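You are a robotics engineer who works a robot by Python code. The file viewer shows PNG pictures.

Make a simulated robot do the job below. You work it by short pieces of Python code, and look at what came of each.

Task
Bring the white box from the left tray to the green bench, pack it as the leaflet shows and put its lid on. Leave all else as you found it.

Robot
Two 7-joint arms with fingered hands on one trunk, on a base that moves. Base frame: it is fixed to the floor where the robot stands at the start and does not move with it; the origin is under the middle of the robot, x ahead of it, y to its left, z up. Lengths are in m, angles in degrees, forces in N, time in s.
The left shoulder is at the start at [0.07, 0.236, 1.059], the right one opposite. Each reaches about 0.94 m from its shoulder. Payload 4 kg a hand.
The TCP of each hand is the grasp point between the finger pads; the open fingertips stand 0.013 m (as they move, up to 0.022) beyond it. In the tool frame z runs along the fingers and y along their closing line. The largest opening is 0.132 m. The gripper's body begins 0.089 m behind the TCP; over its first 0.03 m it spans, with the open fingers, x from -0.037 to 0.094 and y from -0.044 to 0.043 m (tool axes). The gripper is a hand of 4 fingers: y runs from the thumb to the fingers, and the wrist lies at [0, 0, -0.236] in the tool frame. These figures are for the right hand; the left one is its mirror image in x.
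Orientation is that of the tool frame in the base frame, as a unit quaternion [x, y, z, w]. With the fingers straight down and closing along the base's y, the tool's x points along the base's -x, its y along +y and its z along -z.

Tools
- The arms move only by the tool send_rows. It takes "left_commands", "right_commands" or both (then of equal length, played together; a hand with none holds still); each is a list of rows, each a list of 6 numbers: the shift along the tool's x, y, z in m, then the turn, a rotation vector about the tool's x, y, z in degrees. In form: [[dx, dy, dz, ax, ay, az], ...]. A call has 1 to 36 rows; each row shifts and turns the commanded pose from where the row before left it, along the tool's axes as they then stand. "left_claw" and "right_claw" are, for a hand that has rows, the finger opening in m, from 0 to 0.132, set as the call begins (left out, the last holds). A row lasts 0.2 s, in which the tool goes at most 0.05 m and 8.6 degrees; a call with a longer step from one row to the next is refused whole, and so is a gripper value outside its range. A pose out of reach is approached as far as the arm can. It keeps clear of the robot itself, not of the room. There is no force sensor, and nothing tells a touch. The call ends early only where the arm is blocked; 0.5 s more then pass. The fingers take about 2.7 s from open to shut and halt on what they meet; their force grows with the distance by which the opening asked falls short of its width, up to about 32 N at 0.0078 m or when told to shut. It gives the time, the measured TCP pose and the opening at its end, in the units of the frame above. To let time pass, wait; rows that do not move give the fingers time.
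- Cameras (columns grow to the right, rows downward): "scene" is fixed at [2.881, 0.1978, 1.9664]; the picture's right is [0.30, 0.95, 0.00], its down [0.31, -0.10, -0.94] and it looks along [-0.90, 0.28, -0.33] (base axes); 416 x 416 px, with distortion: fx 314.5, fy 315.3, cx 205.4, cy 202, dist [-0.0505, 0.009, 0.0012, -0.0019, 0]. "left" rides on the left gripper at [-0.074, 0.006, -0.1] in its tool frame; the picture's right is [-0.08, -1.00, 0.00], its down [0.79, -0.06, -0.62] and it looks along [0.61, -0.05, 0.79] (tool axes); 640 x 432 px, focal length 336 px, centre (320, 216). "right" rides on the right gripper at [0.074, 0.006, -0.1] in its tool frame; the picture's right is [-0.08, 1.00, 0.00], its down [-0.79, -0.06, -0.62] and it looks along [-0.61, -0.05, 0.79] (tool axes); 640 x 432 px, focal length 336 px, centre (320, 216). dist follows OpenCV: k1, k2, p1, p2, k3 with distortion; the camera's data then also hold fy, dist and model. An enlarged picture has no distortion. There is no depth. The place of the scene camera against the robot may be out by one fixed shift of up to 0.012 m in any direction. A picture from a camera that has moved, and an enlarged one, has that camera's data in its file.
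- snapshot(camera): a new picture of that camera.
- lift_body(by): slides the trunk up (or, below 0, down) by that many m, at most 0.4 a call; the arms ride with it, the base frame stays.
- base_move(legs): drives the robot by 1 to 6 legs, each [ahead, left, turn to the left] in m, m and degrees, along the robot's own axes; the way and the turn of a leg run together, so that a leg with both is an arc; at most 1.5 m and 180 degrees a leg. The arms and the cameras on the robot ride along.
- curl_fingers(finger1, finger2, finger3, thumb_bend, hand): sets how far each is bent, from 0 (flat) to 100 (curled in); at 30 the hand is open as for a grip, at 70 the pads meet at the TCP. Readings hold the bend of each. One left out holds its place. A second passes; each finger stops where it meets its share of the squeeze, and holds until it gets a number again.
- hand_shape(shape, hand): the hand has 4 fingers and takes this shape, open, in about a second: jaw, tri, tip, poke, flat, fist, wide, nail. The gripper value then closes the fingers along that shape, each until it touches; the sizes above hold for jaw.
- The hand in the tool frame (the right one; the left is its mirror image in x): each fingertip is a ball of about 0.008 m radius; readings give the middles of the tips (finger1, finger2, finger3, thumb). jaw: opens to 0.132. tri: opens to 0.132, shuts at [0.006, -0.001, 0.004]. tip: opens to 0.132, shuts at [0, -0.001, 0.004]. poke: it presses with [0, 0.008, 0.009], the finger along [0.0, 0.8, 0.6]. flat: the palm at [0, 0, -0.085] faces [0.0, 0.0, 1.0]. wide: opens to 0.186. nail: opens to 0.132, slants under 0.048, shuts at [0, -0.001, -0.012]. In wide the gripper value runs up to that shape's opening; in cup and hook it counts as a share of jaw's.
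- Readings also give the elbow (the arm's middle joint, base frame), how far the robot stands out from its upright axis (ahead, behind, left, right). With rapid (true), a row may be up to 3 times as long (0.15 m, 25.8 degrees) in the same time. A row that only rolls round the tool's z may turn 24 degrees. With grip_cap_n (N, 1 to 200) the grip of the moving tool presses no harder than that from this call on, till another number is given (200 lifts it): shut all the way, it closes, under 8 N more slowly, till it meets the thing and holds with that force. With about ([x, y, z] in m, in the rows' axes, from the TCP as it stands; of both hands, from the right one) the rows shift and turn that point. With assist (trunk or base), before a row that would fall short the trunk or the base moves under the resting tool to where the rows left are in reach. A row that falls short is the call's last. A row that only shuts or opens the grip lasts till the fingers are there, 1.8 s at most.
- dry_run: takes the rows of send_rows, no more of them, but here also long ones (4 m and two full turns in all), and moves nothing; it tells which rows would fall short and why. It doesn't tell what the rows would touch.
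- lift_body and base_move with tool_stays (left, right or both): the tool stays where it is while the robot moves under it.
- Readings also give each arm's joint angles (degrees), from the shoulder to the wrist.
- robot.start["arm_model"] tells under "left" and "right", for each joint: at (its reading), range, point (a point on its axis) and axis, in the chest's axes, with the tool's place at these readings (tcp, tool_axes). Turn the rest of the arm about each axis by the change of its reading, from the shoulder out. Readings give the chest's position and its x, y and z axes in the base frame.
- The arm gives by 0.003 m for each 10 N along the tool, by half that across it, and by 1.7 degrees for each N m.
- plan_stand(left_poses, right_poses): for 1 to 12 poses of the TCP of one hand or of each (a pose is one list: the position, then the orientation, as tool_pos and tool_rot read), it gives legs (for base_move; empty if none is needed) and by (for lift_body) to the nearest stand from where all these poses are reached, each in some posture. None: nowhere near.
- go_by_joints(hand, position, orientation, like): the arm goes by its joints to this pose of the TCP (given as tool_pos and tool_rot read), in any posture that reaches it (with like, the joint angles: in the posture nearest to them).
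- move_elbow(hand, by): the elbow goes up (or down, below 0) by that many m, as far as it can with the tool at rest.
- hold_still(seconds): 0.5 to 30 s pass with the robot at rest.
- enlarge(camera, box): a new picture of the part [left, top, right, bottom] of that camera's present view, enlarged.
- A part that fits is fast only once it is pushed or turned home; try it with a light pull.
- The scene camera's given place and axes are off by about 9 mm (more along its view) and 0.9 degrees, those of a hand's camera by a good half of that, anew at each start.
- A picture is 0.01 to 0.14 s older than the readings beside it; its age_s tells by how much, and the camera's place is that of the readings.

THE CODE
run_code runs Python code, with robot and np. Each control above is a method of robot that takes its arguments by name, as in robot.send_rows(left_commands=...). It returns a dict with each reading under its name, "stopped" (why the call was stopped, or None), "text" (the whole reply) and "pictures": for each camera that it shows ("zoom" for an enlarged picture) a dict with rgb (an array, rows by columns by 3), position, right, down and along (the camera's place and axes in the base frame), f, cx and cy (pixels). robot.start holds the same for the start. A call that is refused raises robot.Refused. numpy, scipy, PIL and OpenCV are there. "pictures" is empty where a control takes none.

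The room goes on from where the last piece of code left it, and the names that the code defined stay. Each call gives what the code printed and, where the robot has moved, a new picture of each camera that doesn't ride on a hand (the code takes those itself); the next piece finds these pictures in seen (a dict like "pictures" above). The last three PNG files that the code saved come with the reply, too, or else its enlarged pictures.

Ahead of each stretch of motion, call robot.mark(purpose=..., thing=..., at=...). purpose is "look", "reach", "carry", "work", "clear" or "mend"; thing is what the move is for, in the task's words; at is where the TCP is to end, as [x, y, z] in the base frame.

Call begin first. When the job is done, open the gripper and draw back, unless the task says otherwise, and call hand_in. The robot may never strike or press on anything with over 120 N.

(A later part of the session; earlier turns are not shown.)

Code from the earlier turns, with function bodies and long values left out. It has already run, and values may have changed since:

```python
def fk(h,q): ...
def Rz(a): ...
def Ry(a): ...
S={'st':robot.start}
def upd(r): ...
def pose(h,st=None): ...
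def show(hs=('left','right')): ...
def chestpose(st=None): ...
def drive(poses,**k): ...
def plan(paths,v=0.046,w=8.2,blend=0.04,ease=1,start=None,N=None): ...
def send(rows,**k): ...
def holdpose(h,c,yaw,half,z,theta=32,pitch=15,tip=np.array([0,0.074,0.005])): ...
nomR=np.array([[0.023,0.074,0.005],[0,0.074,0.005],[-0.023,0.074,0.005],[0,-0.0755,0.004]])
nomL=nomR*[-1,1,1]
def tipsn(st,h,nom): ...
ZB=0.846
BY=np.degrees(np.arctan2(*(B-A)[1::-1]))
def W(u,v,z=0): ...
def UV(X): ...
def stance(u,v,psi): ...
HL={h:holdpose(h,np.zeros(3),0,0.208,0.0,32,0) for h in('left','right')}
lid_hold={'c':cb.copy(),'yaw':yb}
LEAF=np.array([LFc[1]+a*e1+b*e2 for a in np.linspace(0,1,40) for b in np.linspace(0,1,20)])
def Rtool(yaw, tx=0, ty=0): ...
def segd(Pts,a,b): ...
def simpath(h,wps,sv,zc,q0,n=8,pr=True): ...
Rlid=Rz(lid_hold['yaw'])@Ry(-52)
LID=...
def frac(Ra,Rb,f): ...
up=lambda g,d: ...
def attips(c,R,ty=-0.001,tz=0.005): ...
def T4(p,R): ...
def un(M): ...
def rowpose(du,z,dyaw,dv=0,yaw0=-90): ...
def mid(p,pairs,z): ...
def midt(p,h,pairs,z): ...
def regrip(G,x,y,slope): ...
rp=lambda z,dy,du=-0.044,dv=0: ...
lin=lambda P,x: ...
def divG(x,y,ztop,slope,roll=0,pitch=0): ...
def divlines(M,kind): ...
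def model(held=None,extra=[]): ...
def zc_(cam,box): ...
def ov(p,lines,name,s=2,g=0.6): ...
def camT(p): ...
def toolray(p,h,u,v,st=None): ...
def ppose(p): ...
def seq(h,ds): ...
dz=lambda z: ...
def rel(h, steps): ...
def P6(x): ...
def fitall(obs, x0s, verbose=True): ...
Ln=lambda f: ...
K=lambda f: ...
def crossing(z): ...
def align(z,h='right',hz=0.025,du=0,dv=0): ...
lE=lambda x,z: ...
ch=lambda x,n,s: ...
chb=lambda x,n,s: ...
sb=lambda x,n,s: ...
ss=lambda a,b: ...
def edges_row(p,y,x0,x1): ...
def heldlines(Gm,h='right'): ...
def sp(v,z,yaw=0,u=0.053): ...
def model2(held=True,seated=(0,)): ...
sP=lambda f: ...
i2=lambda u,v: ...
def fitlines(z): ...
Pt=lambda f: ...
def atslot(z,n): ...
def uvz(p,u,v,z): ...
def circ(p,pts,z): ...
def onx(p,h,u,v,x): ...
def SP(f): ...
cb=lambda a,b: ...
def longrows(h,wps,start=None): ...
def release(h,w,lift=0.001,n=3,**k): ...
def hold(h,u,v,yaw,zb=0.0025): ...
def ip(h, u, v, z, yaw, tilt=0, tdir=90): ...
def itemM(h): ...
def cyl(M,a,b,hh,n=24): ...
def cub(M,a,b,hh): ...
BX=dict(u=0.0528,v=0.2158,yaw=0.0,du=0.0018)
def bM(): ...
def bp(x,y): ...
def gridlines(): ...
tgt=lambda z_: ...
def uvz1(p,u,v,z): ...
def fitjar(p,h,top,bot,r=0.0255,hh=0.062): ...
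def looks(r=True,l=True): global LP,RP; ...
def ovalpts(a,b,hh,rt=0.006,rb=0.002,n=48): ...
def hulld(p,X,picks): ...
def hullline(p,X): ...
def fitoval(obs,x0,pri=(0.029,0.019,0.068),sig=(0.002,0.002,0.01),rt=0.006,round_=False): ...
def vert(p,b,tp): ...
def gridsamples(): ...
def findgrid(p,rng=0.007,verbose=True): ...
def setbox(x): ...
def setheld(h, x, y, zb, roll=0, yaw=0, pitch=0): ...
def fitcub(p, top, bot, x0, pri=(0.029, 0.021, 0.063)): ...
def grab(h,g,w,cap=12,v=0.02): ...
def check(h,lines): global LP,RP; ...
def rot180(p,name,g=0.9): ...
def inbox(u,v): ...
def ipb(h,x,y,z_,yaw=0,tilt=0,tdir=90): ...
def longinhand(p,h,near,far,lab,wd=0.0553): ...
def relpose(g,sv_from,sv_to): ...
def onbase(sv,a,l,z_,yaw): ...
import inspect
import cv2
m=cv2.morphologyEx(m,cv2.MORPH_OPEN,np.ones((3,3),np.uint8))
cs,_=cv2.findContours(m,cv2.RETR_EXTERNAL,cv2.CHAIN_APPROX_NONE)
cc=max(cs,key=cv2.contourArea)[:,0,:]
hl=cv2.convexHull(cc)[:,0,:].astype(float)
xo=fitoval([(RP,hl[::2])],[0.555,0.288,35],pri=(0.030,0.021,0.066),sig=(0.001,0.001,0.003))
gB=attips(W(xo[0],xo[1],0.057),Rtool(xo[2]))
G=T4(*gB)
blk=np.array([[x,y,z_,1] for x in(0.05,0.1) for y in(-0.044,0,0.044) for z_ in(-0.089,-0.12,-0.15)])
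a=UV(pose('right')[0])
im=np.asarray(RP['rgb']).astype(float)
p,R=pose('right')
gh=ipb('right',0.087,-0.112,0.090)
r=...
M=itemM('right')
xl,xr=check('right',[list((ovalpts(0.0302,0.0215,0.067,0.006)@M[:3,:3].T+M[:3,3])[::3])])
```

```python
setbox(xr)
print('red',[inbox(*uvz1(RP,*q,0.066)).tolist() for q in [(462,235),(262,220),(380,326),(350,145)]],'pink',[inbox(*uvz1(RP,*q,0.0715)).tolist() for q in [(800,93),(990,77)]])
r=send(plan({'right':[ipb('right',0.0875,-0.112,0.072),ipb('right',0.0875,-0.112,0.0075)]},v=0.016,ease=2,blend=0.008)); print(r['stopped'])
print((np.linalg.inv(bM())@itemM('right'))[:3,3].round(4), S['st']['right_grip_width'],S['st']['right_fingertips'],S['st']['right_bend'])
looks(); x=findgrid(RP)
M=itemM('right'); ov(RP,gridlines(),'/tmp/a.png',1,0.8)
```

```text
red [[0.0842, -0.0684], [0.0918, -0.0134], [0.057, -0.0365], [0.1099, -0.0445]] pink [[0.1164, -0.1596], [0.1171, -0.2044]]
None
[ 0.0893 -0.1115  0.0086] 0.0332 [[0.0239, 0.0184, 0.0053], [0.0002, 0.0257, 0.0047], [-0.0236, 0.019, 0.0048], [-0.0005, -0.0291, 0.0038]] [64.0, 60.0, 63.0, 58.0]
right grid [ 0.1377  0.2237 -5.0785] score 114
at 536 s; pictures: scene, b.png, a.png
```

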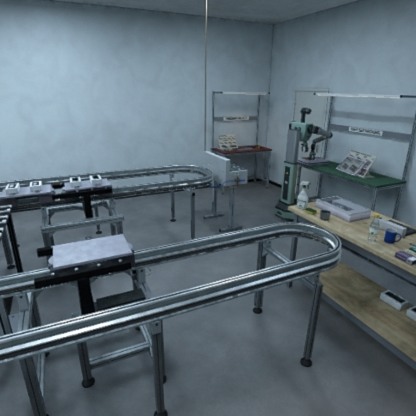

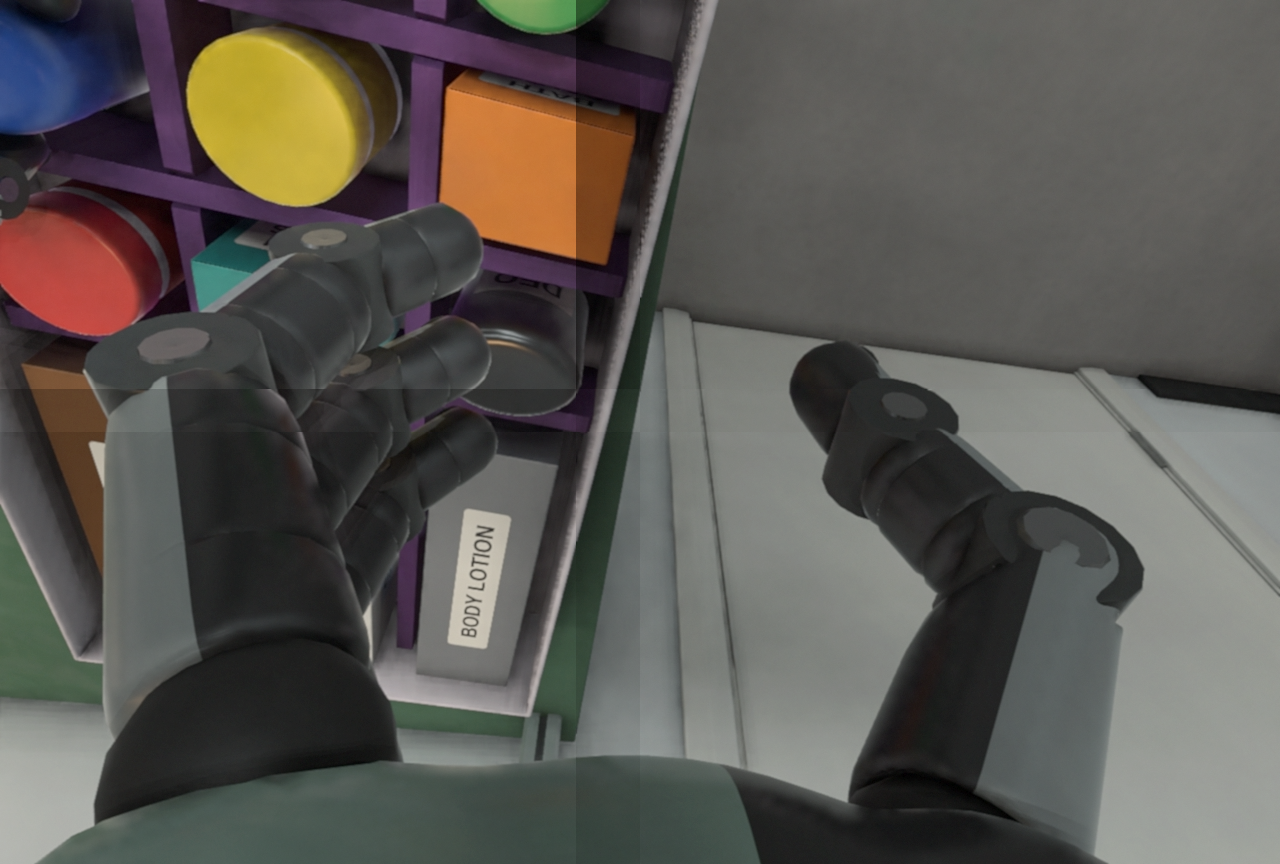

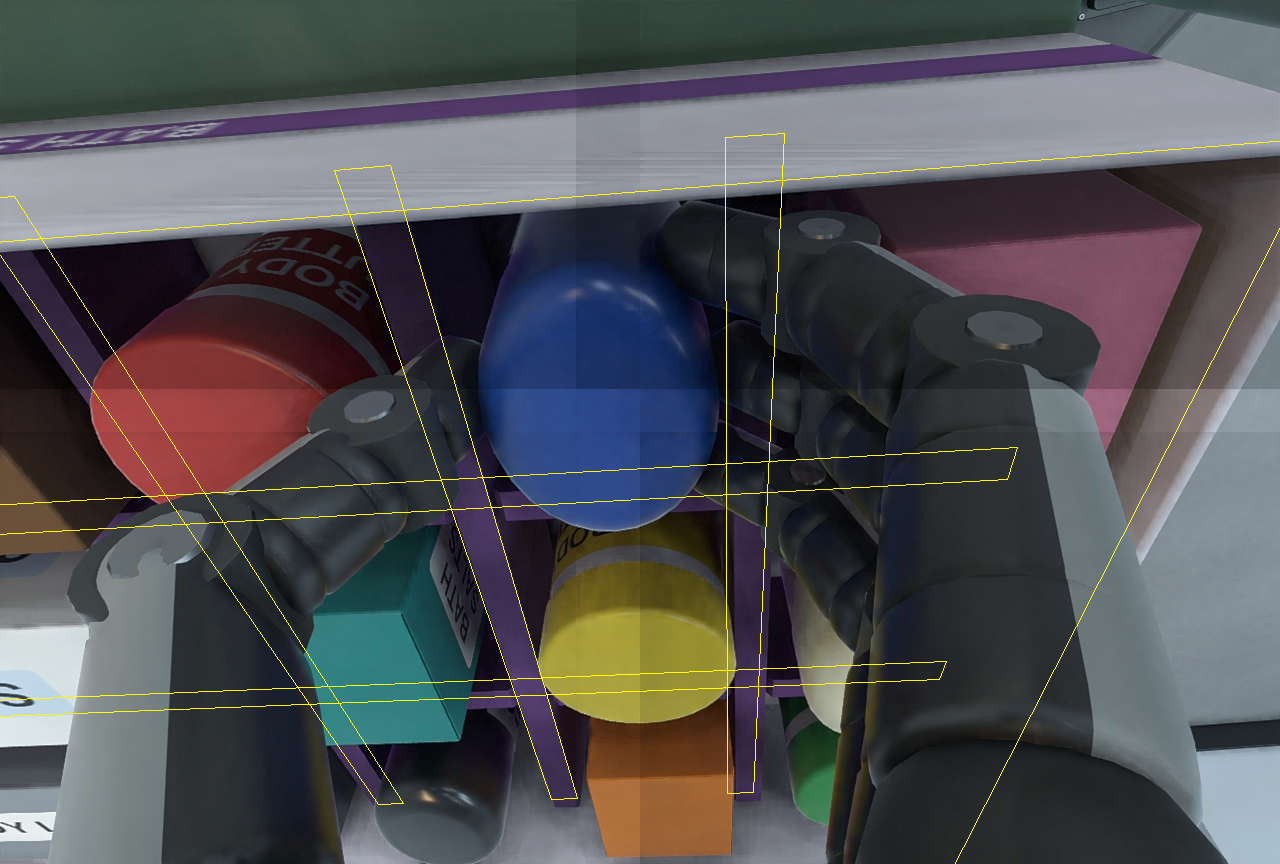

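```python
sv=chestpose(); gR=onbase(sv,0.38,-0.10,0.21,0)
print(UV(gR[0]))
robot.mark(purpose='clear',thing='blue deo',at=gR[0].tolist())
release('right',0.046,lift=0.0015)
p,R=pose('right')
r=send(plan({'right':[(p+[0,0,0.03],R),(p+[0,0,0.09],R),gR]},v=0.035,ease=2,blend=0.02)); print(r['stopped'])
show(); looks(l=False); x=findgrid(RP)
```

```text
[0.3325 0.1378 0.21  ]
open 0.044
None
left [-1.634, 3.3854, 1.0342] [0.633, 0.774, -0.001, 0.001] w 0.0621 q [97.5, 46.6, -121.4, 127.4, -65.9, -11.1, 76.9] elb [-1.8676, 3.2816, 1.4687]
right [-1.3239, 3.4499, 1.0564] [0.995, 0.101, 0.002, -0.001] w 0.0455 q [94.3, 26.4, -110.7, 123.6, -72.3, -7.2, 5.3] elb [-1.0667, 3.5098, 1.4632]
base [-1.3433, 3.0548, 101.6] chest [-1.3435, 3.0581, 1.4489] out [0.463, 0.288, 0.549, 0.435] t 539.3
right grid [ 0.1416  0.2238 -4.9051] score 247
at 539 s; pictures: scene, a.png
```

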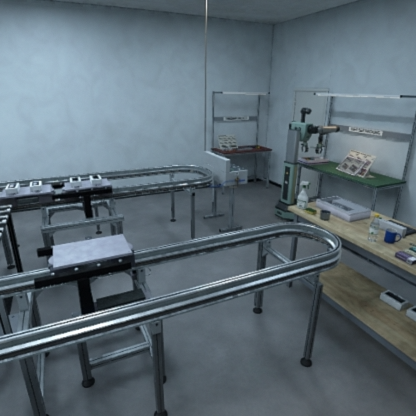

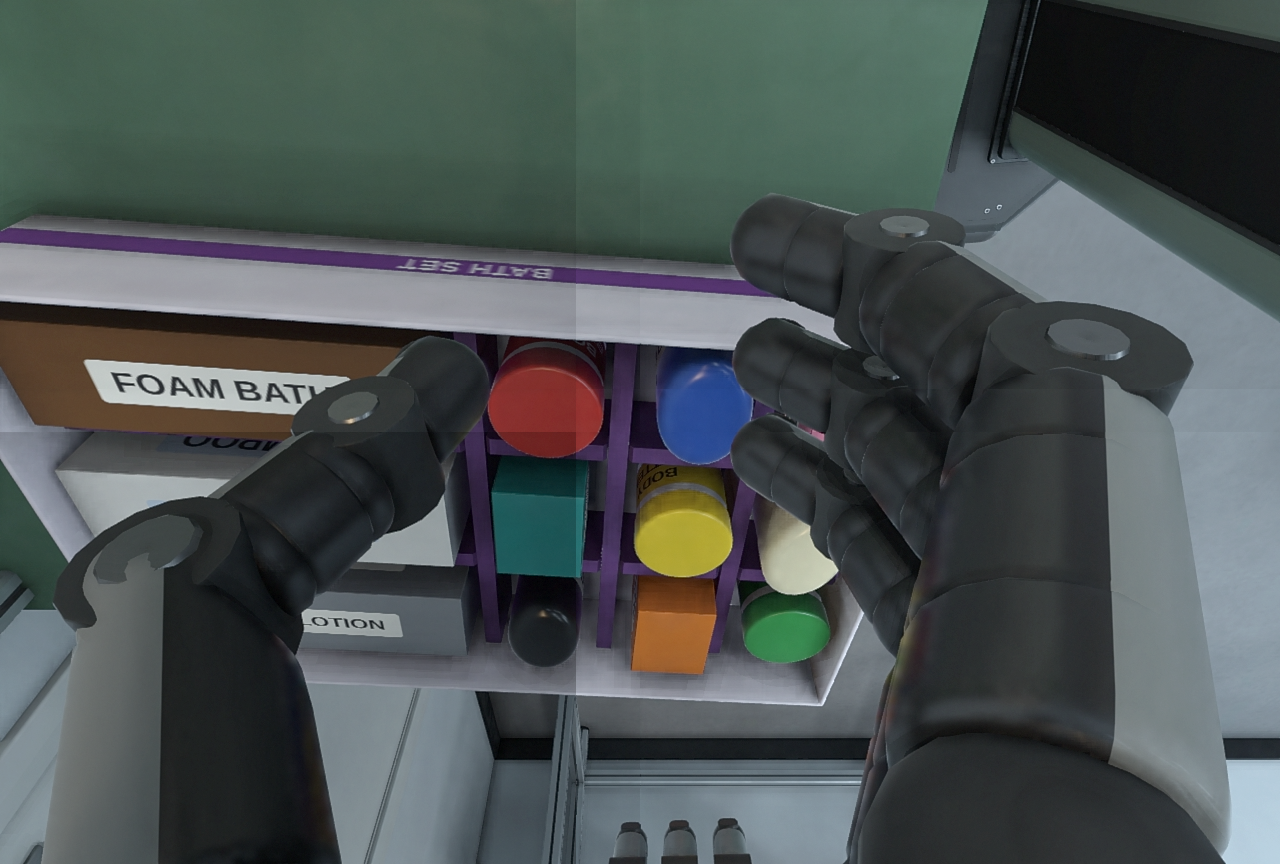

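```python
setbox(x); BXfinal=dict(BX)
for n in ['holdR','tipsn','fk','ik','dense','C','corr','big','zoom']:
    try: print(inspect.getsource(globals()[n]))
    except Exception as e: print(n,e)
print(lid_hold, Rlid.round(3), HL, nomL, nomR)
print([ (j['range']) for j in robot.start['arm_model']['left']['joints']] if 'joints' in robot.start['arm_model']['left'] else robot.start['arm_model']['left'])
import os; print(sorted(os.listdir('/tmp')))
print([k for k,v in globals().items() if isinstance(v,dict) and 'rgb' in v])
```

```text
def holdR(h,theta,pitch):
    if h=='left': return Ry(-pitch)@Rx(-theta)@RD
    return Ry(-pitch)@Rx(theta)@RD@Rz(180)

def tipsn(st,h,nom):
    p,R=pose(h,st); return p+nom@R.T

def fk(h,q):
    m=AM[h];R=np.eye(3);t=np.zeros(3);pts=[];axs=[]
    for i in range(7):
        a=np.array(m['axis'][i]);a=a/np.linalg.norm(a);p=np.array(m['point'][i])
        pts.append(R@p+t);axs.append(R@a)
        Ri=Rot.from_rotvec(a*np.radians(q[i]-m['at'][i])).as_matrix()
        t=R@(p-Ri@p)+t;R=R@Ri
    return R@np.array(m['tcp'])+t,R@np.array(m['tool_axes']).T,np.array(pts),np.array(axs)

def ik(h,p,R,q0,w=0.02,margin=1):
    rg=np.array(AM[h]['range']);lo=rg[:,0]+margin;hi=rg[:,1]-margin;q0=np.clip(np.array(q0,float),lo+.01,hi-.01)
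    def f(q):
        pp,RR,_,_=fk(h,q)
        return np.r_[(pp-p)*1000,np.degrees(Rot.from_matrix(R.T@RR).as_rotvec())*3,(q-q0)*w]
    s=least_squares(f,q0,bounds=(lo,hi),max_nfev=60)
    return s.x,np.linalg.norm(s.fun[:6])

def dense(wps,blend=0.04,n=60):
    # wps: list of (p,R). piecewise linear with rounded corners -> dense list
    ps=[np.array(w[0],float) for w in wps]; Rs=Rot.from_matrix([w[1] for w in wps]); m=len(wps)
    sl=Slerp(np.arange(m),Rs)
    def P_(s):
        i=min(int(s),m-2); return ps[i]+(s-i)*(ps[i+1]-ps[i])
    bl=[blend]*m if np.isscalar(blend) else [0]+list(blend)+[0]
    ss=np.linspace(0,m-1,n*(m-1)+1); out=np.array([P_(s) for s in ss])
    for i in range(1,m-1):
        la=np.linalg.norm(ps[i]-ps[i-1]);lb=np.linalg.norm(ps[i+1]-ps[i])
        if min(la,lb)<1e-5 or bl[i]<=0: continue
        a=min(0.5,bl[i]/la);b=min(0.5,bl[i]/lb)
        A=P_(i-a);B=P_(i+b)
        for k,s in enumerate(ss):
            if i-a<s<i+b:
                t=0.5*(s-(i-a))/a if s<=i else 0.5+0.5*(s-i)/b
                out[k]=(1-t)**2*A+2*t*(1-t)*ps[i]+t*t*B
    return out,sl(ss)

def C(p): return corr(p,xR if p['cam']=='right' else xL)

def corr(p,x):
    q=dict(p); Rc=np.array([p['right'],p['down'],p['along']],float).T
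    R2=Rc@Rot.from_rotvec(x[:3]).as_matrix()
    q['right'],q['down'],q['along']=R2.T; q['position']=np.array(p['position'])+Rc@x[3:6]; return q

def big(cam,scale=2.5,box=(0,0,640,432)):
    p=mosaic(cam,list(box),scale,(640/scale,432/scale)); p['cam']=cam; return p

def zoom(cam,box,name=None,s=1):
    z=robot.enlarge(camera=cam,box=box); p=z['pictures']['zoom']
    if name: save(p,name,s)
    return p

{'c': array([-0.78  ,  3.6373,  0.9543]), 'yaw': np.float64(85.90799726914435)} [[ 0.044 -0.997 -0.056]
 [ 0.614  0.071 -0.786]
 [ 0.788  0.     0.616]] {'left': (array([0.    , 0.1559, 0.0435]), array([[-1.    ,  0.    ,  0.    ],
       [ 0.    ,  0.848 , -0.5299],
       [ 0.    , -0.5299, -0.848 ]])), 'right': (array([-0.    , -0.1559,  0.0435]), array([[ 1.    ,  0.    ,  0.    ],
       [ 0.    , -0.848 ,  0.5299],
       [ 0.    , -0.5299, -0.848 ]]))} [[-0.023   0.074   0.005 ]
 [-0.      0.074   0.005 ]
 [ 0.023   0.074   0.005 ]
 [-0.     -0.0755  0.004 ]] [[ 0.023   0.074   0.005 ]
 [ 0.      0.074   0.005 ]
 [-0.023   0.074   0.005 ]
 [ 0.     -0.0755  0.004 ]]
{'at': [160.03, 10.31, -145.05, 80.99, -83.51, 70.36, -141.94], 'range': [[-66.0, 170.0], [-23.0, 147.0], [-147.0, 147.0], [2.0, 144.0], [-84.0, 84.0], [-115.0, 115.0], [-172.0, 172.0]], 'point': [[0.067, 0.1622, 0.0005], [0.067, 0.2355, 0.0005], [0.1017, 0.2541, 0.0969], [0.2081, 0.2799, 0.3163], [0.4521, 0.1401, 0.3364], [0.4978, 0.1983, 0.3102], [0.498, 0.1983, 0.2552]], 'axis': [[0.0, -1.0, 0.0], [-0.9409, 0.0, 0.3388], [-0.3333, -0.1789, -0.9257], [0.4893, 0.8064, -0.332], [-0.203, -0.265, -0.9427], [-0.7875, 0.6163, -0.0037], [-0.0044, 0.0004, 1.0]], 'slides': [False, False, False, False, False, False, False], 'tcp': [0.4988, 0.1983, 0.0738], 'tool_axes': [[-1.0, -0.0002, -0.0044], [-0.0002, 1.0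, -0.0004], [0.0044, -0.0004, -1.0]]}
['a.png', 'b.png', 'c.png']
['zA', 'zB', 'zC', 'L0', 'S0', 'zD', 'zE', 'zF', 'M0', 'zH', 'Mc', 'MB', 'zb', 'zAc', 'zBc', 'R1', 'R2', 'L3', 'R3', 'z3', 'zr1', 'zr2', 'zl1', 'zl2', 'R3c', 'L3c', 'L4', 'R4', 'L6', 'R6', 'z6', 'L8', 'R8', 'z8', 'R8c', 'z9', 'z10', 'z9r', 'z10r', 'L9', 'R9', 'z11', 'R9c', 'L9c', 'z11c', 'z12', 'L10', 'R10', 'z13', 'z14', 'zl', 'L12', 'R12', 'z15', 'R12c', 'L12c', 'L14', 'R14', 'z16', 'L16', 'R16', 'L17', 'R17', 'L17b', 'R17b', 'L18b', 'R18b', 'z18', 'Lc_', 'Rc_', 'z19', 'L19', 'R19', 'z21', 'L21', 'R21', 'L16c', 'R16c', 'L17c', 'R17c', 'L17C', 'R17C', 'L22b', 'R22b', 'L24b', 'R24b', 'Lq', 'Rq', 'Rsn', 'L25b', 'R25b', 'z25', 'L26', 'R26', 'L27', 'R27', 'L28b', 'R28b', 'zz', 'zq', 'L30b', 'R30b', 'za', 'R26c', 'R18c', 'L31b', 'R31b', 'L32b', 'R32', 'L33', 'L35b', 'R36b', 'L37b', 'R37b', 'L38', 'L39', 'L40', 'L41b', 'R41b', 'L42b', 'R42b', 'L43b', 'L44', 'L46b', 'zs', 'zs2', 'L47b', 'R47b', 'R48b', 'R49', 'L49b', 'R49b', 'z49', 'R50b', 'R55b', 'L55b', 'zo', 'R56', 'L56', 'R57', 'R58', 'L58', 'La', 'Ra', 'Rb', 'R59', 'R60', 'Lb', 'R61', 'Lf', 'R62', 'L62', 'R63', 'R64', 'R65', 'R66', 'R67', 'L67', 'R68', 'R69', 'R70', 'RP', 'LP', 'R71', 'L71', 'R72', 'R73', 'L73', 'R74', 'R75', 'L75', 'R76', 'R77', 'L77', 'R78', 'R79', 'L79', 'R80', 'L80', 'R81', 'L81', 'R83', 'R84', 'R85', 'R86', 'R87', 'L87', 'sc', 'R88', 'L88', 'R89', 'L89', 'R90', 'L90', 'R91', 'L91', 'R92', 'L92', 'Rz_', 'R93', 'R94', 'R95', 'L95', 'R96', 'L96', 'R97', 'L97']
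at 539 s; pictures: none, as the robot has not moved
```

```python
def lidhands(Lm,half,z=0,theta=32,pitch=0):
    return {h:un(Lm@T4(*holdpose(h,(0,0),0,half,z,theta,pitch))) for h in('left','right')}
Lm0=T4(lid_hold['c'],Rlid)
print(UV(lid_hold['c']))
def lidM(c,yaw,pitch): return T4(c,Rz(yaw)@Ry(-pitch))
for dist in(0.50,0.57,0.65):
  for zc in(1.25,1.348,1.449):
    c=UV(lid_hold['c']); sv=stance(c[0]-dist*np.cos(np.radians(78)),c[1]-dist*np.sin(np.radians(78)),78)
    Lp=lidM(lid_hold['c']+Rz(85.9)@[-0.12,0,0.13],85.9,20)
    wp=[lidhands(Lp,0.235)['right'],lidhands(lidM(lid_hold['c']+Rz(85.9)@[-0.05,0,0.04],85.9,45),0.23)['right'],lidhands(Lm0,0.21)['right']]
    print(dist,zc)
    q=simpath('right',wp[:1],sv,zc,S['st']['right_joint angles'],pr=False); print('    ',q.round(0))
    q=simpath('right',wp[1:],sv,zc,q)
```

```text
[0.8956 0.2484 0.1083]
0.5 1.25
     [  62.   73.  -23.  143.  -83.   27. -111.]
   right [   1.   45.   19.  143.  -83.   -8. -157.] err 29.3 elb [ 1.29 -0.24  0.16] j5 [ 1.23 -0.04  0.36] j6 [ 1.18 -0.    0.31] leaf clr 0.08
   right [  -1.   72.  -18.  143.  -29.  -28. -171.] err 25.8 elb [ 1.36 -0.26  0.29] j5 [ 1.19 -0.04  0.29] j6 [1.13 0.   0.26] leaf clr 0.035
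0.5 1.348
     [  24.   67.   -4.  143.  -83.   11. -125.]
   right [  -5.   84.  -29.  143.  -16.  -24. -171.] err 8.3 elb [ 1.38 -0.27  0.45] j5 [ 1.2  -0.07  0.36] j6 [ 1.15 -0.03  0.33] leaf clr 0.097
   right [  96.   66. -146.  132.   14.  -26. -171.] err 19.3 elb [ 1.37 -0.13  0.49] j5 [ 1.19 -0.02  0.31] j6 [1.13 0.02 0.28] leaf clr 0.031
0.5 1.449
     [  -3.   54.    5.  143.  -83.  -12. -141.]
   right [  89.   69. -146.  130.   13.  -22. -171.] err 22.1 elb [ 1.38 -0.15  0.58] j5 [ 1.2  -0.05  0.38] j6 [ 1.15 -0.01  0.34] leaf clr 0.092
   right [  80.   55. -146.  116.   29.  -21. -171.] err 26.8 elb [ 1.35 -0.08  0.54] j5 [ 1.19 -0.02  0.31] j6 [1.14 0.03 0.28] leaf clr 0.027
0.57 1.25
     [  81.   73.  -51.  136.  -75.   18. -115.]
   right [  57.   83.  -64.  140.  -35.  -17. -149.] err 0.0 elb [ 1.37 -0.29  0.38] j5 [ 1.19 -0.07  0.37] j6 [ 1.15 -0.03  0.32] leaf clr 0.097
   right [  49.   74.  -69.  132.  -20.  -23. -167.] err 0.0 elb [ 1.36 -0.26  0.33] j5 [ 1.19 -0.04  0.29] j6 [1.13 0.   0.26] leaf clr 0.035
0.57 1.348
     [ 108.   79. -104.  138.  -53.    6. -123.]
   right [  85.   78. -118.  133.   -8.  -20. -166.] err 0.0 elb [ 1.37 -0.27  0.48] j5 [ 1.2  -0.07  0.36] j6 [ 1.15 -0.03  0.32] leaf clr 0.097
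   right [  93.   60. -143.  122.   20.  -22. -171.] err 0.2 elb [ 1.35 -0.16  0.49] j5 [ 1.19 -0.04  0.29] j6 [1.13 0.   0.26] leaf clr 0.035
0.57 1.449
     [  96.   76. -114.  133.  -39.   -5. -136.]
   right [  89.   62. -146.  121.   20.  -19. -171.] err 0.2 elb [ 1.35 -0.18  0.57] j5 [ 1.2  -0.08  0.36] j6 [ 1.15 -0.03  0.32] leaf clr 0.097
   right [  79.   49. -146.  107.   34.  -19. -171.] err 2.2 elb [ 1.31 -0.11  0.53] j5 [ 1.19 -0.04  0.29] j6 [1.13 0.   0.26] leaf clr 0.034
0.65 1.25
     [ 117.   67.  -99.  121.  -60.   19. -121.]
   right [  99.   73. -108.  126.  -28.  -11. -148.] err 0.0 elb [ 1.35 -0.31  0.42] j5 [ 1.19 -0.08  0.37] j6 [ 1.15 -0.03  0.32] leaf clr 0.097
   right [  90.   65. -111.  118.  -11.  -16. -159.] err 0.0 elb [ 1.34 -0.26  0.39] j5 [ 1.18 -0.05  0.3 ] j6 [1.13 0.   0.26] leaf clr 0.035
0.65 1.348
     [ 108.   69. -107.  123.  -49.    9. -127.]
   right [  87.   69. -115.  120.  -11.  -14. -159.] err 0.0 elb [ 1.34 -0.28  0.48] j5 [ 1.19 -0.08  0.36] j6 [ 1.15 -0.03  0.32] leaf clr 0.097
   right [  79.   59. -116.  109.    4.  -15. -168.] err 0.0 elb [ 1.32 -0.24  0.45] j5 [ 1.18 -0.05  0.29] j6 [1.13 0.   0.26] leaf clr 0.035
0.65 1.449
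     [  99.   66. -116.  119.  -36.    2. -136.]
   right [  77.   61. -122.  109.    5.  -13. -167.] err 0.0 elb [ 1.33 -0.25  0.54] j5 [ 1.19 -0.08  0.36] j6 [ 1.15 -0.03  0.32] leaf clr 0.097
   right [  68.   50. -121.   95.   17.  -11. -171.] err 0.0 elb [ 1.3  -0.21  0.5 ] j5 [ 1.18 -0.05  0.3 ] j6 [1.13 0.   0.26] leaf clr 0.035
at 539 s; pictures: none, as the robot has not moved
```

```python
POST=np.array([[u,v,z_] for u in(0.02,0.05) for v in(0.58,0.61) for z_ in np.arange(0,1.0,0.01)])
RAIL=np.array([[u,0.585,z_] for u in np.arange(0.02,0.8,0.01) for z_ in(0.54,0.58,0.62)])
WALL=np.array([[u,0.62,z_] for u in np.arange(-1,0.8,0.02) for z_ in np.arange(0,1,0.02)])
HAND=np.array([[u,0.565,0.18] for u in np.arange(-0.32,-0.12,0.01)])
def armpts(h,q,sv,zc):
    Rc=Rz(sv[2]);c=np.r_[sv[:2],zc]+Rc@[0.003,0,0]
    pp,RR,pts,_=fk(h,q); return np.array([UV(c+Rc@x) for x in list(pts)+[pp+RR@[0,0,-0.1],pp]])
def clr(J,cloud): return min(segd(cloud,J[1],J[3])-0.06,segd(cloud,J[3],J[4])-0.055,segd(cloud,J[4],J[5])-0.05,segd(cloud,J[5],J[7])-0.046,segd(cloud,J[7],J[8])-0.04)
Lb=lidM(W(BX['u'],BX['v'],0.0715),BY+BX['yaw'],0)
q0={'left':[108,69,-107,123,-49,9,-127],'right':[108,69,-107,123,-49,9,-127]}
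for s in [(-0.322,-0.008,24.5),(-0.36,-0.05,28),(-0.33,-0.10,35),(-0.30,-0.16,42),(-0.22,-0.24,52),(-0.10,-0.31,62),(0.0,-0.33,70)]:
  for zc in(1.30,1.36):
    sv=stance(*s); out=[]
    for h in('left','right'):
        Lc=lidM(np.r_[sv[:2],0]+Rz(sv[2])@[0.50,0,ZB+0.2],sv[2],0)
        q=simpath(h,[lidhands(Lc,0.208)[h]],sv,zc,q0[h],n=3,pr=False)
        Lh=Lb.copy(); Lh[2,3]+=0.06
        q=simpath(h,[lidhands(Lh,0.208)[h],lidhands(Lb,0.208)[h]],sv,zc,q,n=5,pr=False)
        J=armpts(h,q,sv,zc); err=np.linalg.norm(J[-1]-UV(lidhands(Lb,0.208)[h][0]))
        print(s,zc,h,q.round(0),'err',round(err,4),'elb',J[3].round(2),'post/rail/wall/handle',[round(clr(J,c_),3) for c_ in(POST,RAIL,WALL,HAND)] if h=='left' else '')
```

```text
(-0.322, -0.008, 24.5) 1.3 left [ 100.   26. -126.   66.  -54.   51. -161.] err 0.0 elb [-0.12  0.49  0.49] post/rail/wall/handle [np.float64(0.04), np.float64(0.083), np.float64(0.066), np.float64(0.25)]
(-0.322, -0.008, 24.5) 1.3 right [  93.   60. -111.  132.  -43.  -14.  -87.] err 0.0 elb [ 0.14 -0.37  0.46] post/rail/wall/handle 
(-0.322, -0.008, 24.5) 1.36 left [  93.   24. -128.   61.  -48.   50. -162.] err 0.0 elb [-0.11  0.48  0.52] post/rail/wall/handle [np.float64(0.043), np.float64(0.076), np.float64(0.066), np.float64(0.266)]
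(-0.322, -0.008, 24.5) 1.36 right [  85.   58. -114.  127.  -35.  -18.  -95.] err 0.0 elb [ 0.14 -0.36  0.48] post/rail/wall/handle 
(-0.36, -0.05, 28) 1.3 left [  96.    9. -143.   40.  -41.   73. -159.] err 0.0 elb [-0.12  0.39  0.47] post/rail/wall/handle [np.float64(0.085), np.float64(0.147), np.float64(0.066), np.float64(0.256)]
(-0.36, -0.05, 28) 1.3 right [  94.   57. -110.  125.  -43.  -12.  -86.] err 0.0 elb [ 0.13 -0.37  0.46] post/rail/wall/handle 
(-0.36, -0.05, 28) 1.36 left [  88.    7. -145.   32.  -35.   74. -156.] err 0.0 elb [-0.11  0.37  0.48] post/rail/wall/handle [np.float64(0.085), np.float64(0.148), np.float64(0.066), np.float64(0.262)]
(-0.36, -0.05, 28) 1.36 right [  86.   55. -113.  120.  -35.  -15.  -93.] err 0.0 elb [ 0.13 -0.36  0.49] post/rail/wall/handle 
(-0.33, -0.1, 35) 1.3 left [  93.    3. -146.   30.  -41.   79. -164.] err 0.0042 elb [-0.12  0.33  0.45] post/rail/wall/handle [np.float64(0.079), np.float64(0.167), np.float64(0.071), np.float64(0.26)]
(-0.33, -0.1, 35) 1.3 right [  94.   58. -111.  130.  -44.  -19.  -77.] err 0.0 elb [ 0.19 -0.36  0.46] post/rail/wall/handle 
(-0.33, -0.1, 35) 1.36 left [  86.    2. -146.   25.  -36.   76. -162.] err 0.006 elb [-0.12  0.33  0.46] post/rail/wall/handle [np.float64(0.077), np.float64(0.165), np.float64(0.073), np.float64(0.26)]
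(-0.33, -0.1, 35) 1.36 right [  85.   56. -113.  125.  -35.  -23.  -86.] err 0.0 elb [ 0.2  -0.35  0.48] post/rail/wall/handle 
(-0.3, -0.16, 42) 1.3 left [  92.    1. -146.   27.  -36.   78. -165.] err 0.0134 elb [-0.14  0.29  0.44] post/rail/wall/handle [np.float64(0.069), np.float64(0.177), np.float64(0.085), np.float64(0.247)]
(-0.3, -0.16, 42) 1.3 right [  94.   54. -111.  132.  -46.  -25.  -67.] err 0.0 elb [ 0.26 -0.33  0.46] post/rail/wall/handle 
(-0.3, -0.16, 42) 1.36 left [  85.    0. -146.   22.  -32.   75. -164.] err 0.0162 elb [-0.14  0.28  0.46] post/rail/wall/handle [np.float64(0.07), np.float64(0.175), np.float64(0.09), np.float64(0.246)]
(-0.3, -0.16, 42) 1.36 right [  85.   53. -113.  127.  -36.  -30.  -76.] err 0.0 elb [ 0.25 -0.33  0.48] post/rail/wall/handle 
(-0.22, -0.24, 52) 1.3 left [  92.   -0. -146.   26.  -35.   75. -171.] err 0.0232 elb [-0.13  0.22  0.44] post/rail/wall/handle [np.float64(0.078), np.float64(0.194), np.float64(0.11), np.float64(0.238)]
(-0.22, -0.24, 52) 1.3 right [  95.   43. -111.  134.  -54.  -35.  -42.] err 0.0 elb [ 0.35 -0.25  0.47] post/rail/wall/handle 
(-0.22, -0.24, 52) 1.36 left [  86.   -1. -146.   22.  -32.   72. -171.] err 0.0264 elb [-0.13  0.22  0.46] post/rail/wall/handle [np.float64(0.083), np.float64(0.193), np.float64(0.117), np.float64(0.24)]
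(-0.22, -0.24, 52) 1.36 right [  85.   43. -114.  129.  -44.  -42.  -54.] err 0.0 elb [ 0.35 -0.25  0.48] post/rail/wall/handle 
(-0.1, -0.31, 62) 1.3 left [  94.    3. -146.   31.  -28.   73. -171.] err 0.0281 elb [-0.11  0.17  0.45] post/rail/wall/handle [np.float64(0.092), np.float64(0.208), np.float64(0.129), np.float64(0.232)]
(-0.1, -0.31, 62) 1.3 right [  98.   20. -113.  132.  -67.  -39.   -5.] err 0.0 elb [ 0.38 -0.11  0.49] post/rail/wall/handle 
(-0.1, -0.31, 62) 1.36 left [  87.    2. -146.   27.  -26.   70. -171.] err 0.0309 elb [-0.11  0.17  0.47] post/rail/wall/handle [np.float64(0.098), np.float64(0.208), np.float64(0.137), np.float64(0.236)]
(-0.1, -0.31, 62) 1.36 right [  88.   22. -115.  127.  -62.  -47.  -15.] err 0.0 elb [ 0.39 -0.11  0.49] post/rail/wall/handle 
(0.0, -0.33, 70) 1.3 left [  95.    4. -146.   34.  -24.   73. -171.] err 0.029 elb [-0.08  0.15  0.46] post/rail/wall/handle [np.float64(0.097), np.float64(0.213), np.float64(0.135), np.float64(0.23)]
(0.0, -0.33, 70) 1.3 right [ 102.    3. -114.  129.  -76.  -35.   22.] err 0.0 elb [ 0.35 -0.02  0.51] post/rail/wall/handle 
(0.0, -0.33, 70) 1.36 left [  88.    3. -146.   31.  -22.   69. -171.] err 0.0312 elb [-0.08  0.14  0.48] post/rail/wall/handle [np.float64(0.103), np.float64(0.213), np.float64(0.142), np.float64(0.234)]
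(0.0, -0.33, 70) 1.36 right [  91.    4. -117.  123.  -75.  -45.   16.] err 0.0 elb [ 0.36 -0.02  0.51] post/rail/wall/handle
at 539 s; pictures: none, as the robot has not moved
```

```python
robot.mark(purpose='reach',thing='lid',at=lidhands(Lm0,0.21)['right'][0].tolist())
r=drive([stance(0.759,-0.395,78.5)]); print(r['stopped']); show()
print(UV(pose('left')[0]),UV(pose('right')[0]))
LW,LL,LS=0.1325,0.215,0.022
def lidlean(u,v,yaw,pitch):
    # u,v: middle of the skirt's lower edge on the bench; returns the frame at the middle of the ball plane (0.0115 under the top)
    R=Rz(BY+yaw)@Ry(-pitch); return T4(W(u,v,0.0025)+R@[LW,0,LS-0.0115],R)
def lidlines(M):
    P=lambda x,y,z_:(M@[x,y,z_,1])[:3]; c=[(-LW,-LL),(LW,-LL),(LW,LL),(-LW,LL),(-LW,-LL)]
    return [[P(x,y,z_) for x,y in c] for z_ in(0.0115,0.0115-LS)]+[[P(x,y,0.0115),P(x,y,0.0115-LS)] for x,y in c[:4]]
xlid=[1.0846-0.215*np.sin(np.radians(78.7)),0.122+0.215*np.cos(np.radians(78.7)),78.7,48.7]
looks(); L98,R98=LP,RP
ov(LP,lidlines(lidlean(*xlid)),'/tmp/b.png',1,0.8); ov(RP,lidlines(lidlean(*xlid)),'/tmp/a.png',1,0.8)
```

```text
legs [[-0.11, -0.511, -15.202]]
None
left [-1.021, 3.3749, 1.0336] [0.729, 0.684, -0.001, 0.003] w 0.0621 q [97.5, 46.8, -121.4, 127.4, -65.8, -11.1, 76.7] elb [-1.2765, 3.3391, 1.4693]
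right [-0.7039, 3.3566, 1.057] [0.999, -0.032, 0.002, 0.0] w 0.0455 q [94.2, 26.4, -110.7, 123.6, -72.3, -7.3, 5.4] elb [-0.4393, 3.3527, 1.4602]
base [-0.8274, 2.979, 86.5] chest [-0.8252, 2.9833, 1.4484] out [0.463, 0.288, 0.549, 0.437] t 542.9
[0.6209 0.0216 0.1876] [ 0.9324 -0.0401  0.211 ]
at 543 s; pictures: scene, b.png, a.png
```

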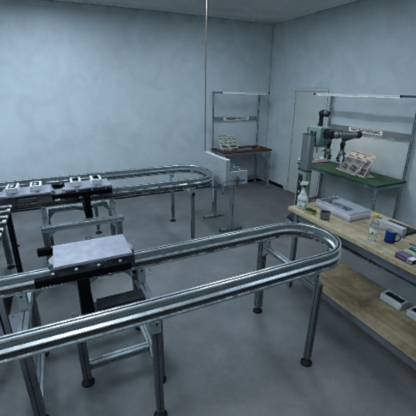

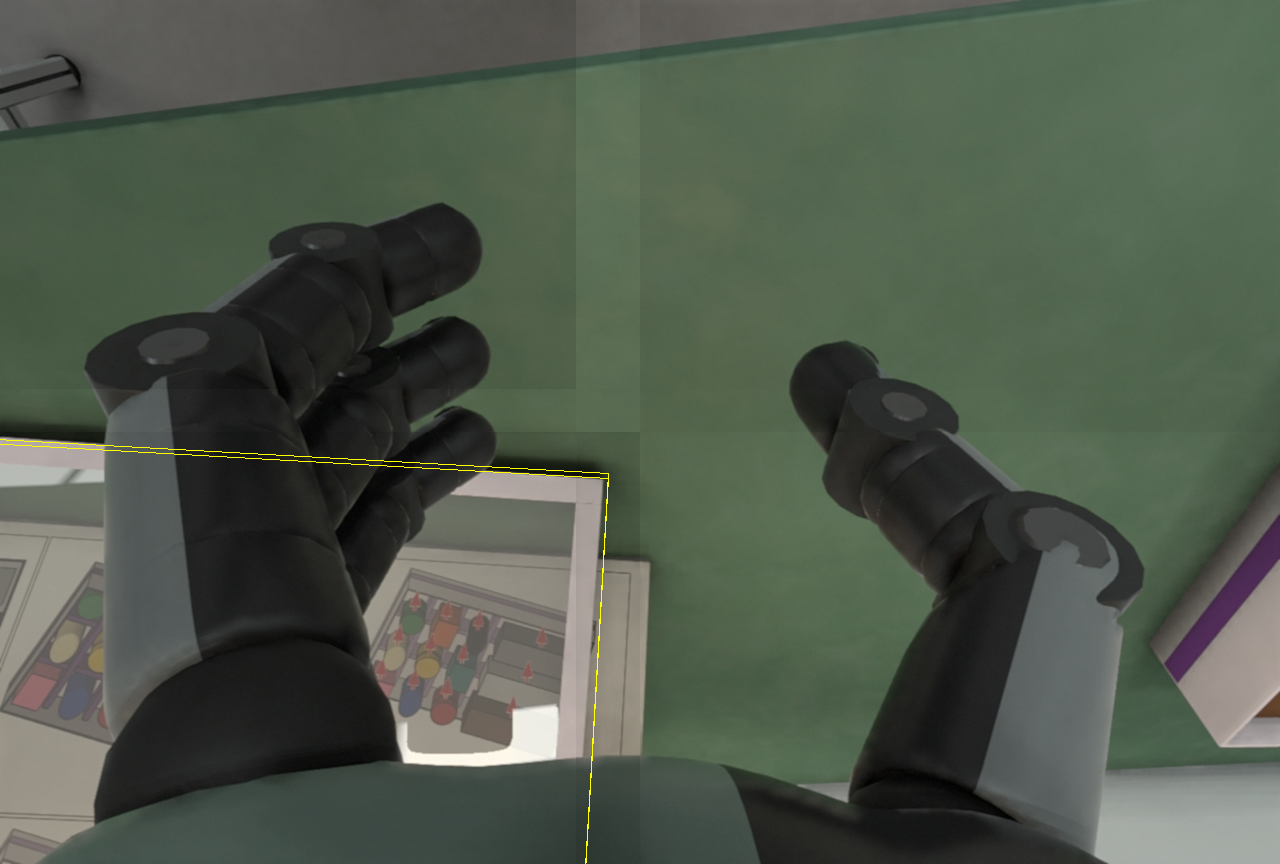

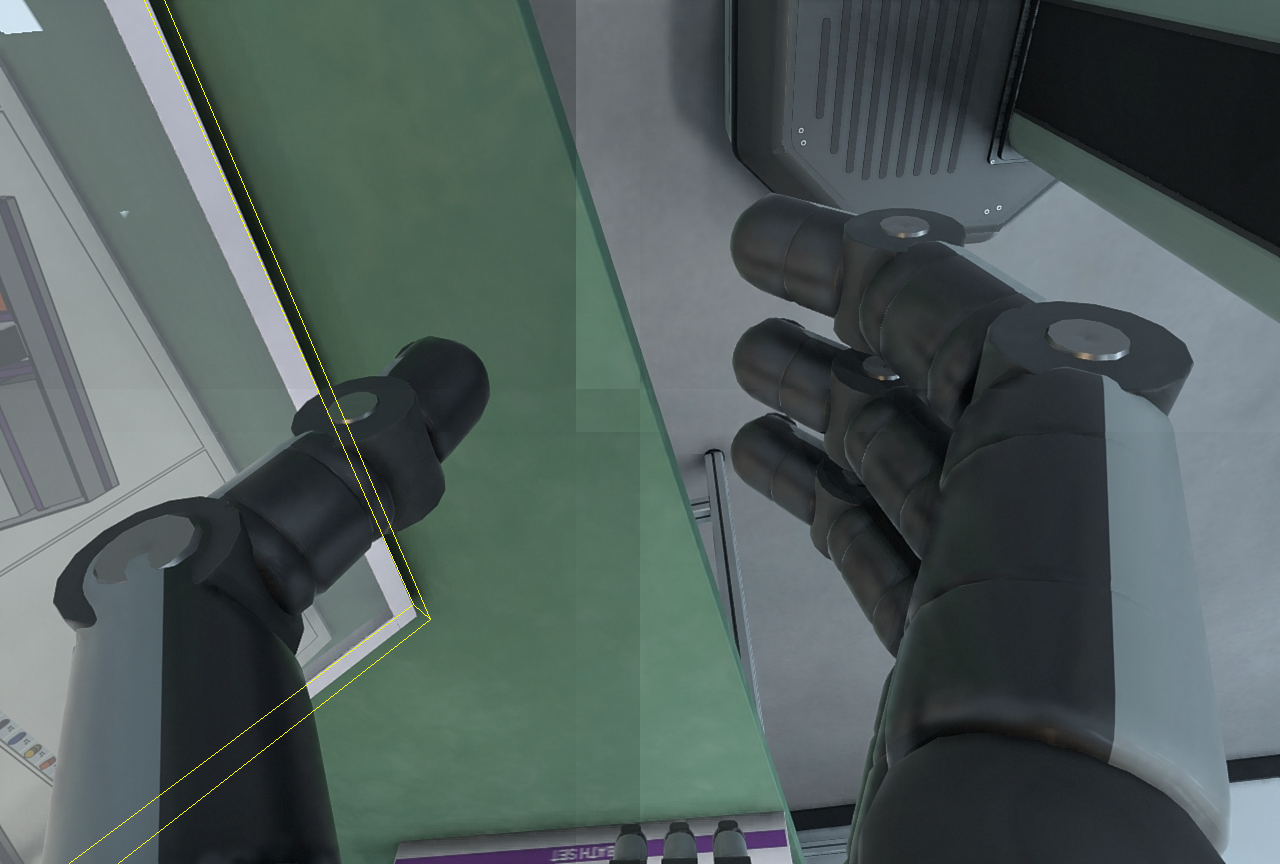

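```python
sv=chestpose(); DZ=0.125
xlid=[xlid[0]+0.002,xlid[1],78.7,48.7]; Lm=lidlean(*xlid); print(UV(Lm[:3,3]))
def shiftM(M,x=0,y=0,z=0,wz=0):
    N=M@T4(np.array([x,y,z],float),np.eye(3)); N[2,3]+=wz; return N
Lpre=shiftM(Lm,0,0,0.045,DZ)
Lmid=lidM(Lpre[:3,3]+Rz(sv[2])@[-0.09,0,0.03],BY+78.7,20)
WP={'left':[onbase(sv,0.45,0.22,0.25,5),lidhands(Lmid,0.245)['left'],lidhands(Lpre,0.235)['left']],
    'right':[onbase(sv,0.45,-0.15,0.26,45),lidhands(Lmid,0.245)['right'],lidhands(Lpre,0.235)['right']]}
for h in WP:
    q=simpath(h,WP[h],sv,1.448,S['st'][h+'_joint angles'])
    q=simpath(h,[lidhands(shiftM(Lm),0.23)[h],lidhands(shiftM(Lm),0.208)[h]],sv,1.448-DZ,q)
rowsA=plan(WP,v=0.04,w=8.4,ease=2,blend=0.06); print(len(rowsA['left_commands']))
print(robot.dry_run(**{k:v[:36] for k,v in rowsA.items()})['text'][:900])
```

```text
[0.8914 0.2421 0.109 ]
   left [ 109.   43. -123.  119.  -66.    3.  -12.] err 0.0 elb [0.38 0.02 0.68] j5 [0.64 0.09 0.56] j6 [0.64 0.09 0.49] leaf clr 0.243
   left [ 116.   68. -125.  123.  -39.    7. -130.] err 0.0 elb [ 0.27 -0.07  0.65] j5 [0.5  0.08 0.59] j6 [0.54 0.1  0.52] leaf clr 0.233
   left [  99.   67. -129.  120.   -3.  -14. -160.] err 0.0 elb [ 0.27 -0.06  0.61] j5 [0.48 0.06 0.47] j6 [0.55 0.09 0.42] leaf clr 0.149
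   left [  94.   60. -129.  111.    1.  -12. -159.] err 0.0 elb [ 0.3  -0.03  0.47] j5 [0.5  0.09 0.31] j6 [0.56 0.12 0.27] leaf clr 0.044
   left [  93.   57. -128.  112.    1.  -15. -158.] err 0.0 elb [ 0.31 -0.02  0.47] j5 [0.52 0.09 0.31] j6 [0.58 0.12 0.27] leaf clr 0.043
   right [ 103.   34. -113.  117.  -72.    3.  -54.] err 0.0 elb [ 1.23 -0.11  0.66] j5 [1.   0.01 0.57] j6 [1.   0.02 0.5 ] leaf clr 0.244
   right [ 106.   70. -113.  122.  -44.    7. -132.] err 0.0 elb [ 1.34 -0.29  0.63] j5 [ 1.19 -0.06  0.59] j6 [ 1.16 -0.02  0.52] leaf clr 0.228
   right [  90.   69. -118.  119.   -7.  -13. -162.] err 0.0 elb [ 1.34 -0.29  0.59] j5 [ 1.2  -0.08  0.47] j6 [ 1.15 -0.03  0.42] leaf clr 0.145
   right [  86.   63. -118.  111.   -4.  -11. -162.] err 0.0 elb [ 1.33 -0.25  0.45] j5 [ 1.2  -0.05  0.31] j6 [1.15 0.   0.27] leaf clr 0.039
   right [  86.   60. -118.  111.   -4.  -14. -161.] err 0.0 elb [ 1.33 -0.24  0.45] j5 [ 1.18 -0.04  0.31] j6 [1.13 0.01 0.27] leaf clr 0.039
29
every row is in reach
left fingertips at the last pose, as now bent (base frame): [[-0.997, 3.611, 1.14], [-0.998, 3.596, 1.123], [-0.999, 3.581, 1.105], [-0.933, 3.559, 1.152]]
right fingertips at the last pose, as now bent (base frame): [[-0.58, 3.583, 1.142], [-0.581, 3.568, 1.125], [-0.582, 3.553, 1.107], [-0.636, 3.545, 1.148]]
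at 543 s; pictures: scene
```

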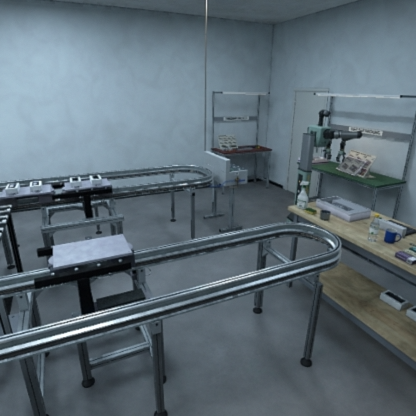

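```python
robot.mark(purpose='reach',thing='lid',at=lidhands(Lm,0.21)['right'][0].tolist())
r=send(rowsA,left_claw=0.132,right_claw=0.132); print(r['stopped'])
r=upd(robot.lift_body(by=-DZ)); print(r['stopped']); show()
for h in('left','right'): print(h,(np.linalg.inv(Lm)@np.c_[tipsn(S['st'],h,nomL if h=='left' else nomR),np.ones(4)].T).T[:,:3].round(4).tolist())
looks(); L99,R99=LP,RP
ov(LP,lidlines(Lm),'/tmp/b.png',1,0.8); ov(RP,lidlines(Lm),'/tmp/a.png',1,0.8)
```

```text
None
None
left [-0.9669, 3.5748, 1.0155] [-0.516, 0.716, 0.09, 0.462] w 0.1312 q [96.7, 67.1, -126.0, 120.2, -4.5, -14.7, -160.4] elb [-1.3544, 3.2436, 1.3217]
right [-0.6044, 3.5511, 1.013] [0.559, 0.683, 0.114, -0.456] w 0.1318 q [93.0, 69.0, -121.7, 119.6, -6.1, -13.0, -161.8] elb [-0.2599, 3.1659, 1.3127]
base [-0.8274, 2.979, 86.5] chest [-0.8255, 2.9833, 1.3217] out [0.646, 0.288, 0.625, 0.629] t 551.4
left [[0.0249, 0.2399, 0.0465], [0.0019, 0.2399, 0.0464], [-0.0211, 0.24, 0.0463], [0.0013, 0.1138, 0.1267]]
right [[0.0211, -0.2433, 0.0461], [-0.0019, -0.2433, 0.0461], [-0.0249, -0.2432, 0.0462], [-0.0016, -0.1174, 0.1268]]
at 551 s; pictures: scene, b.png, a.png
```

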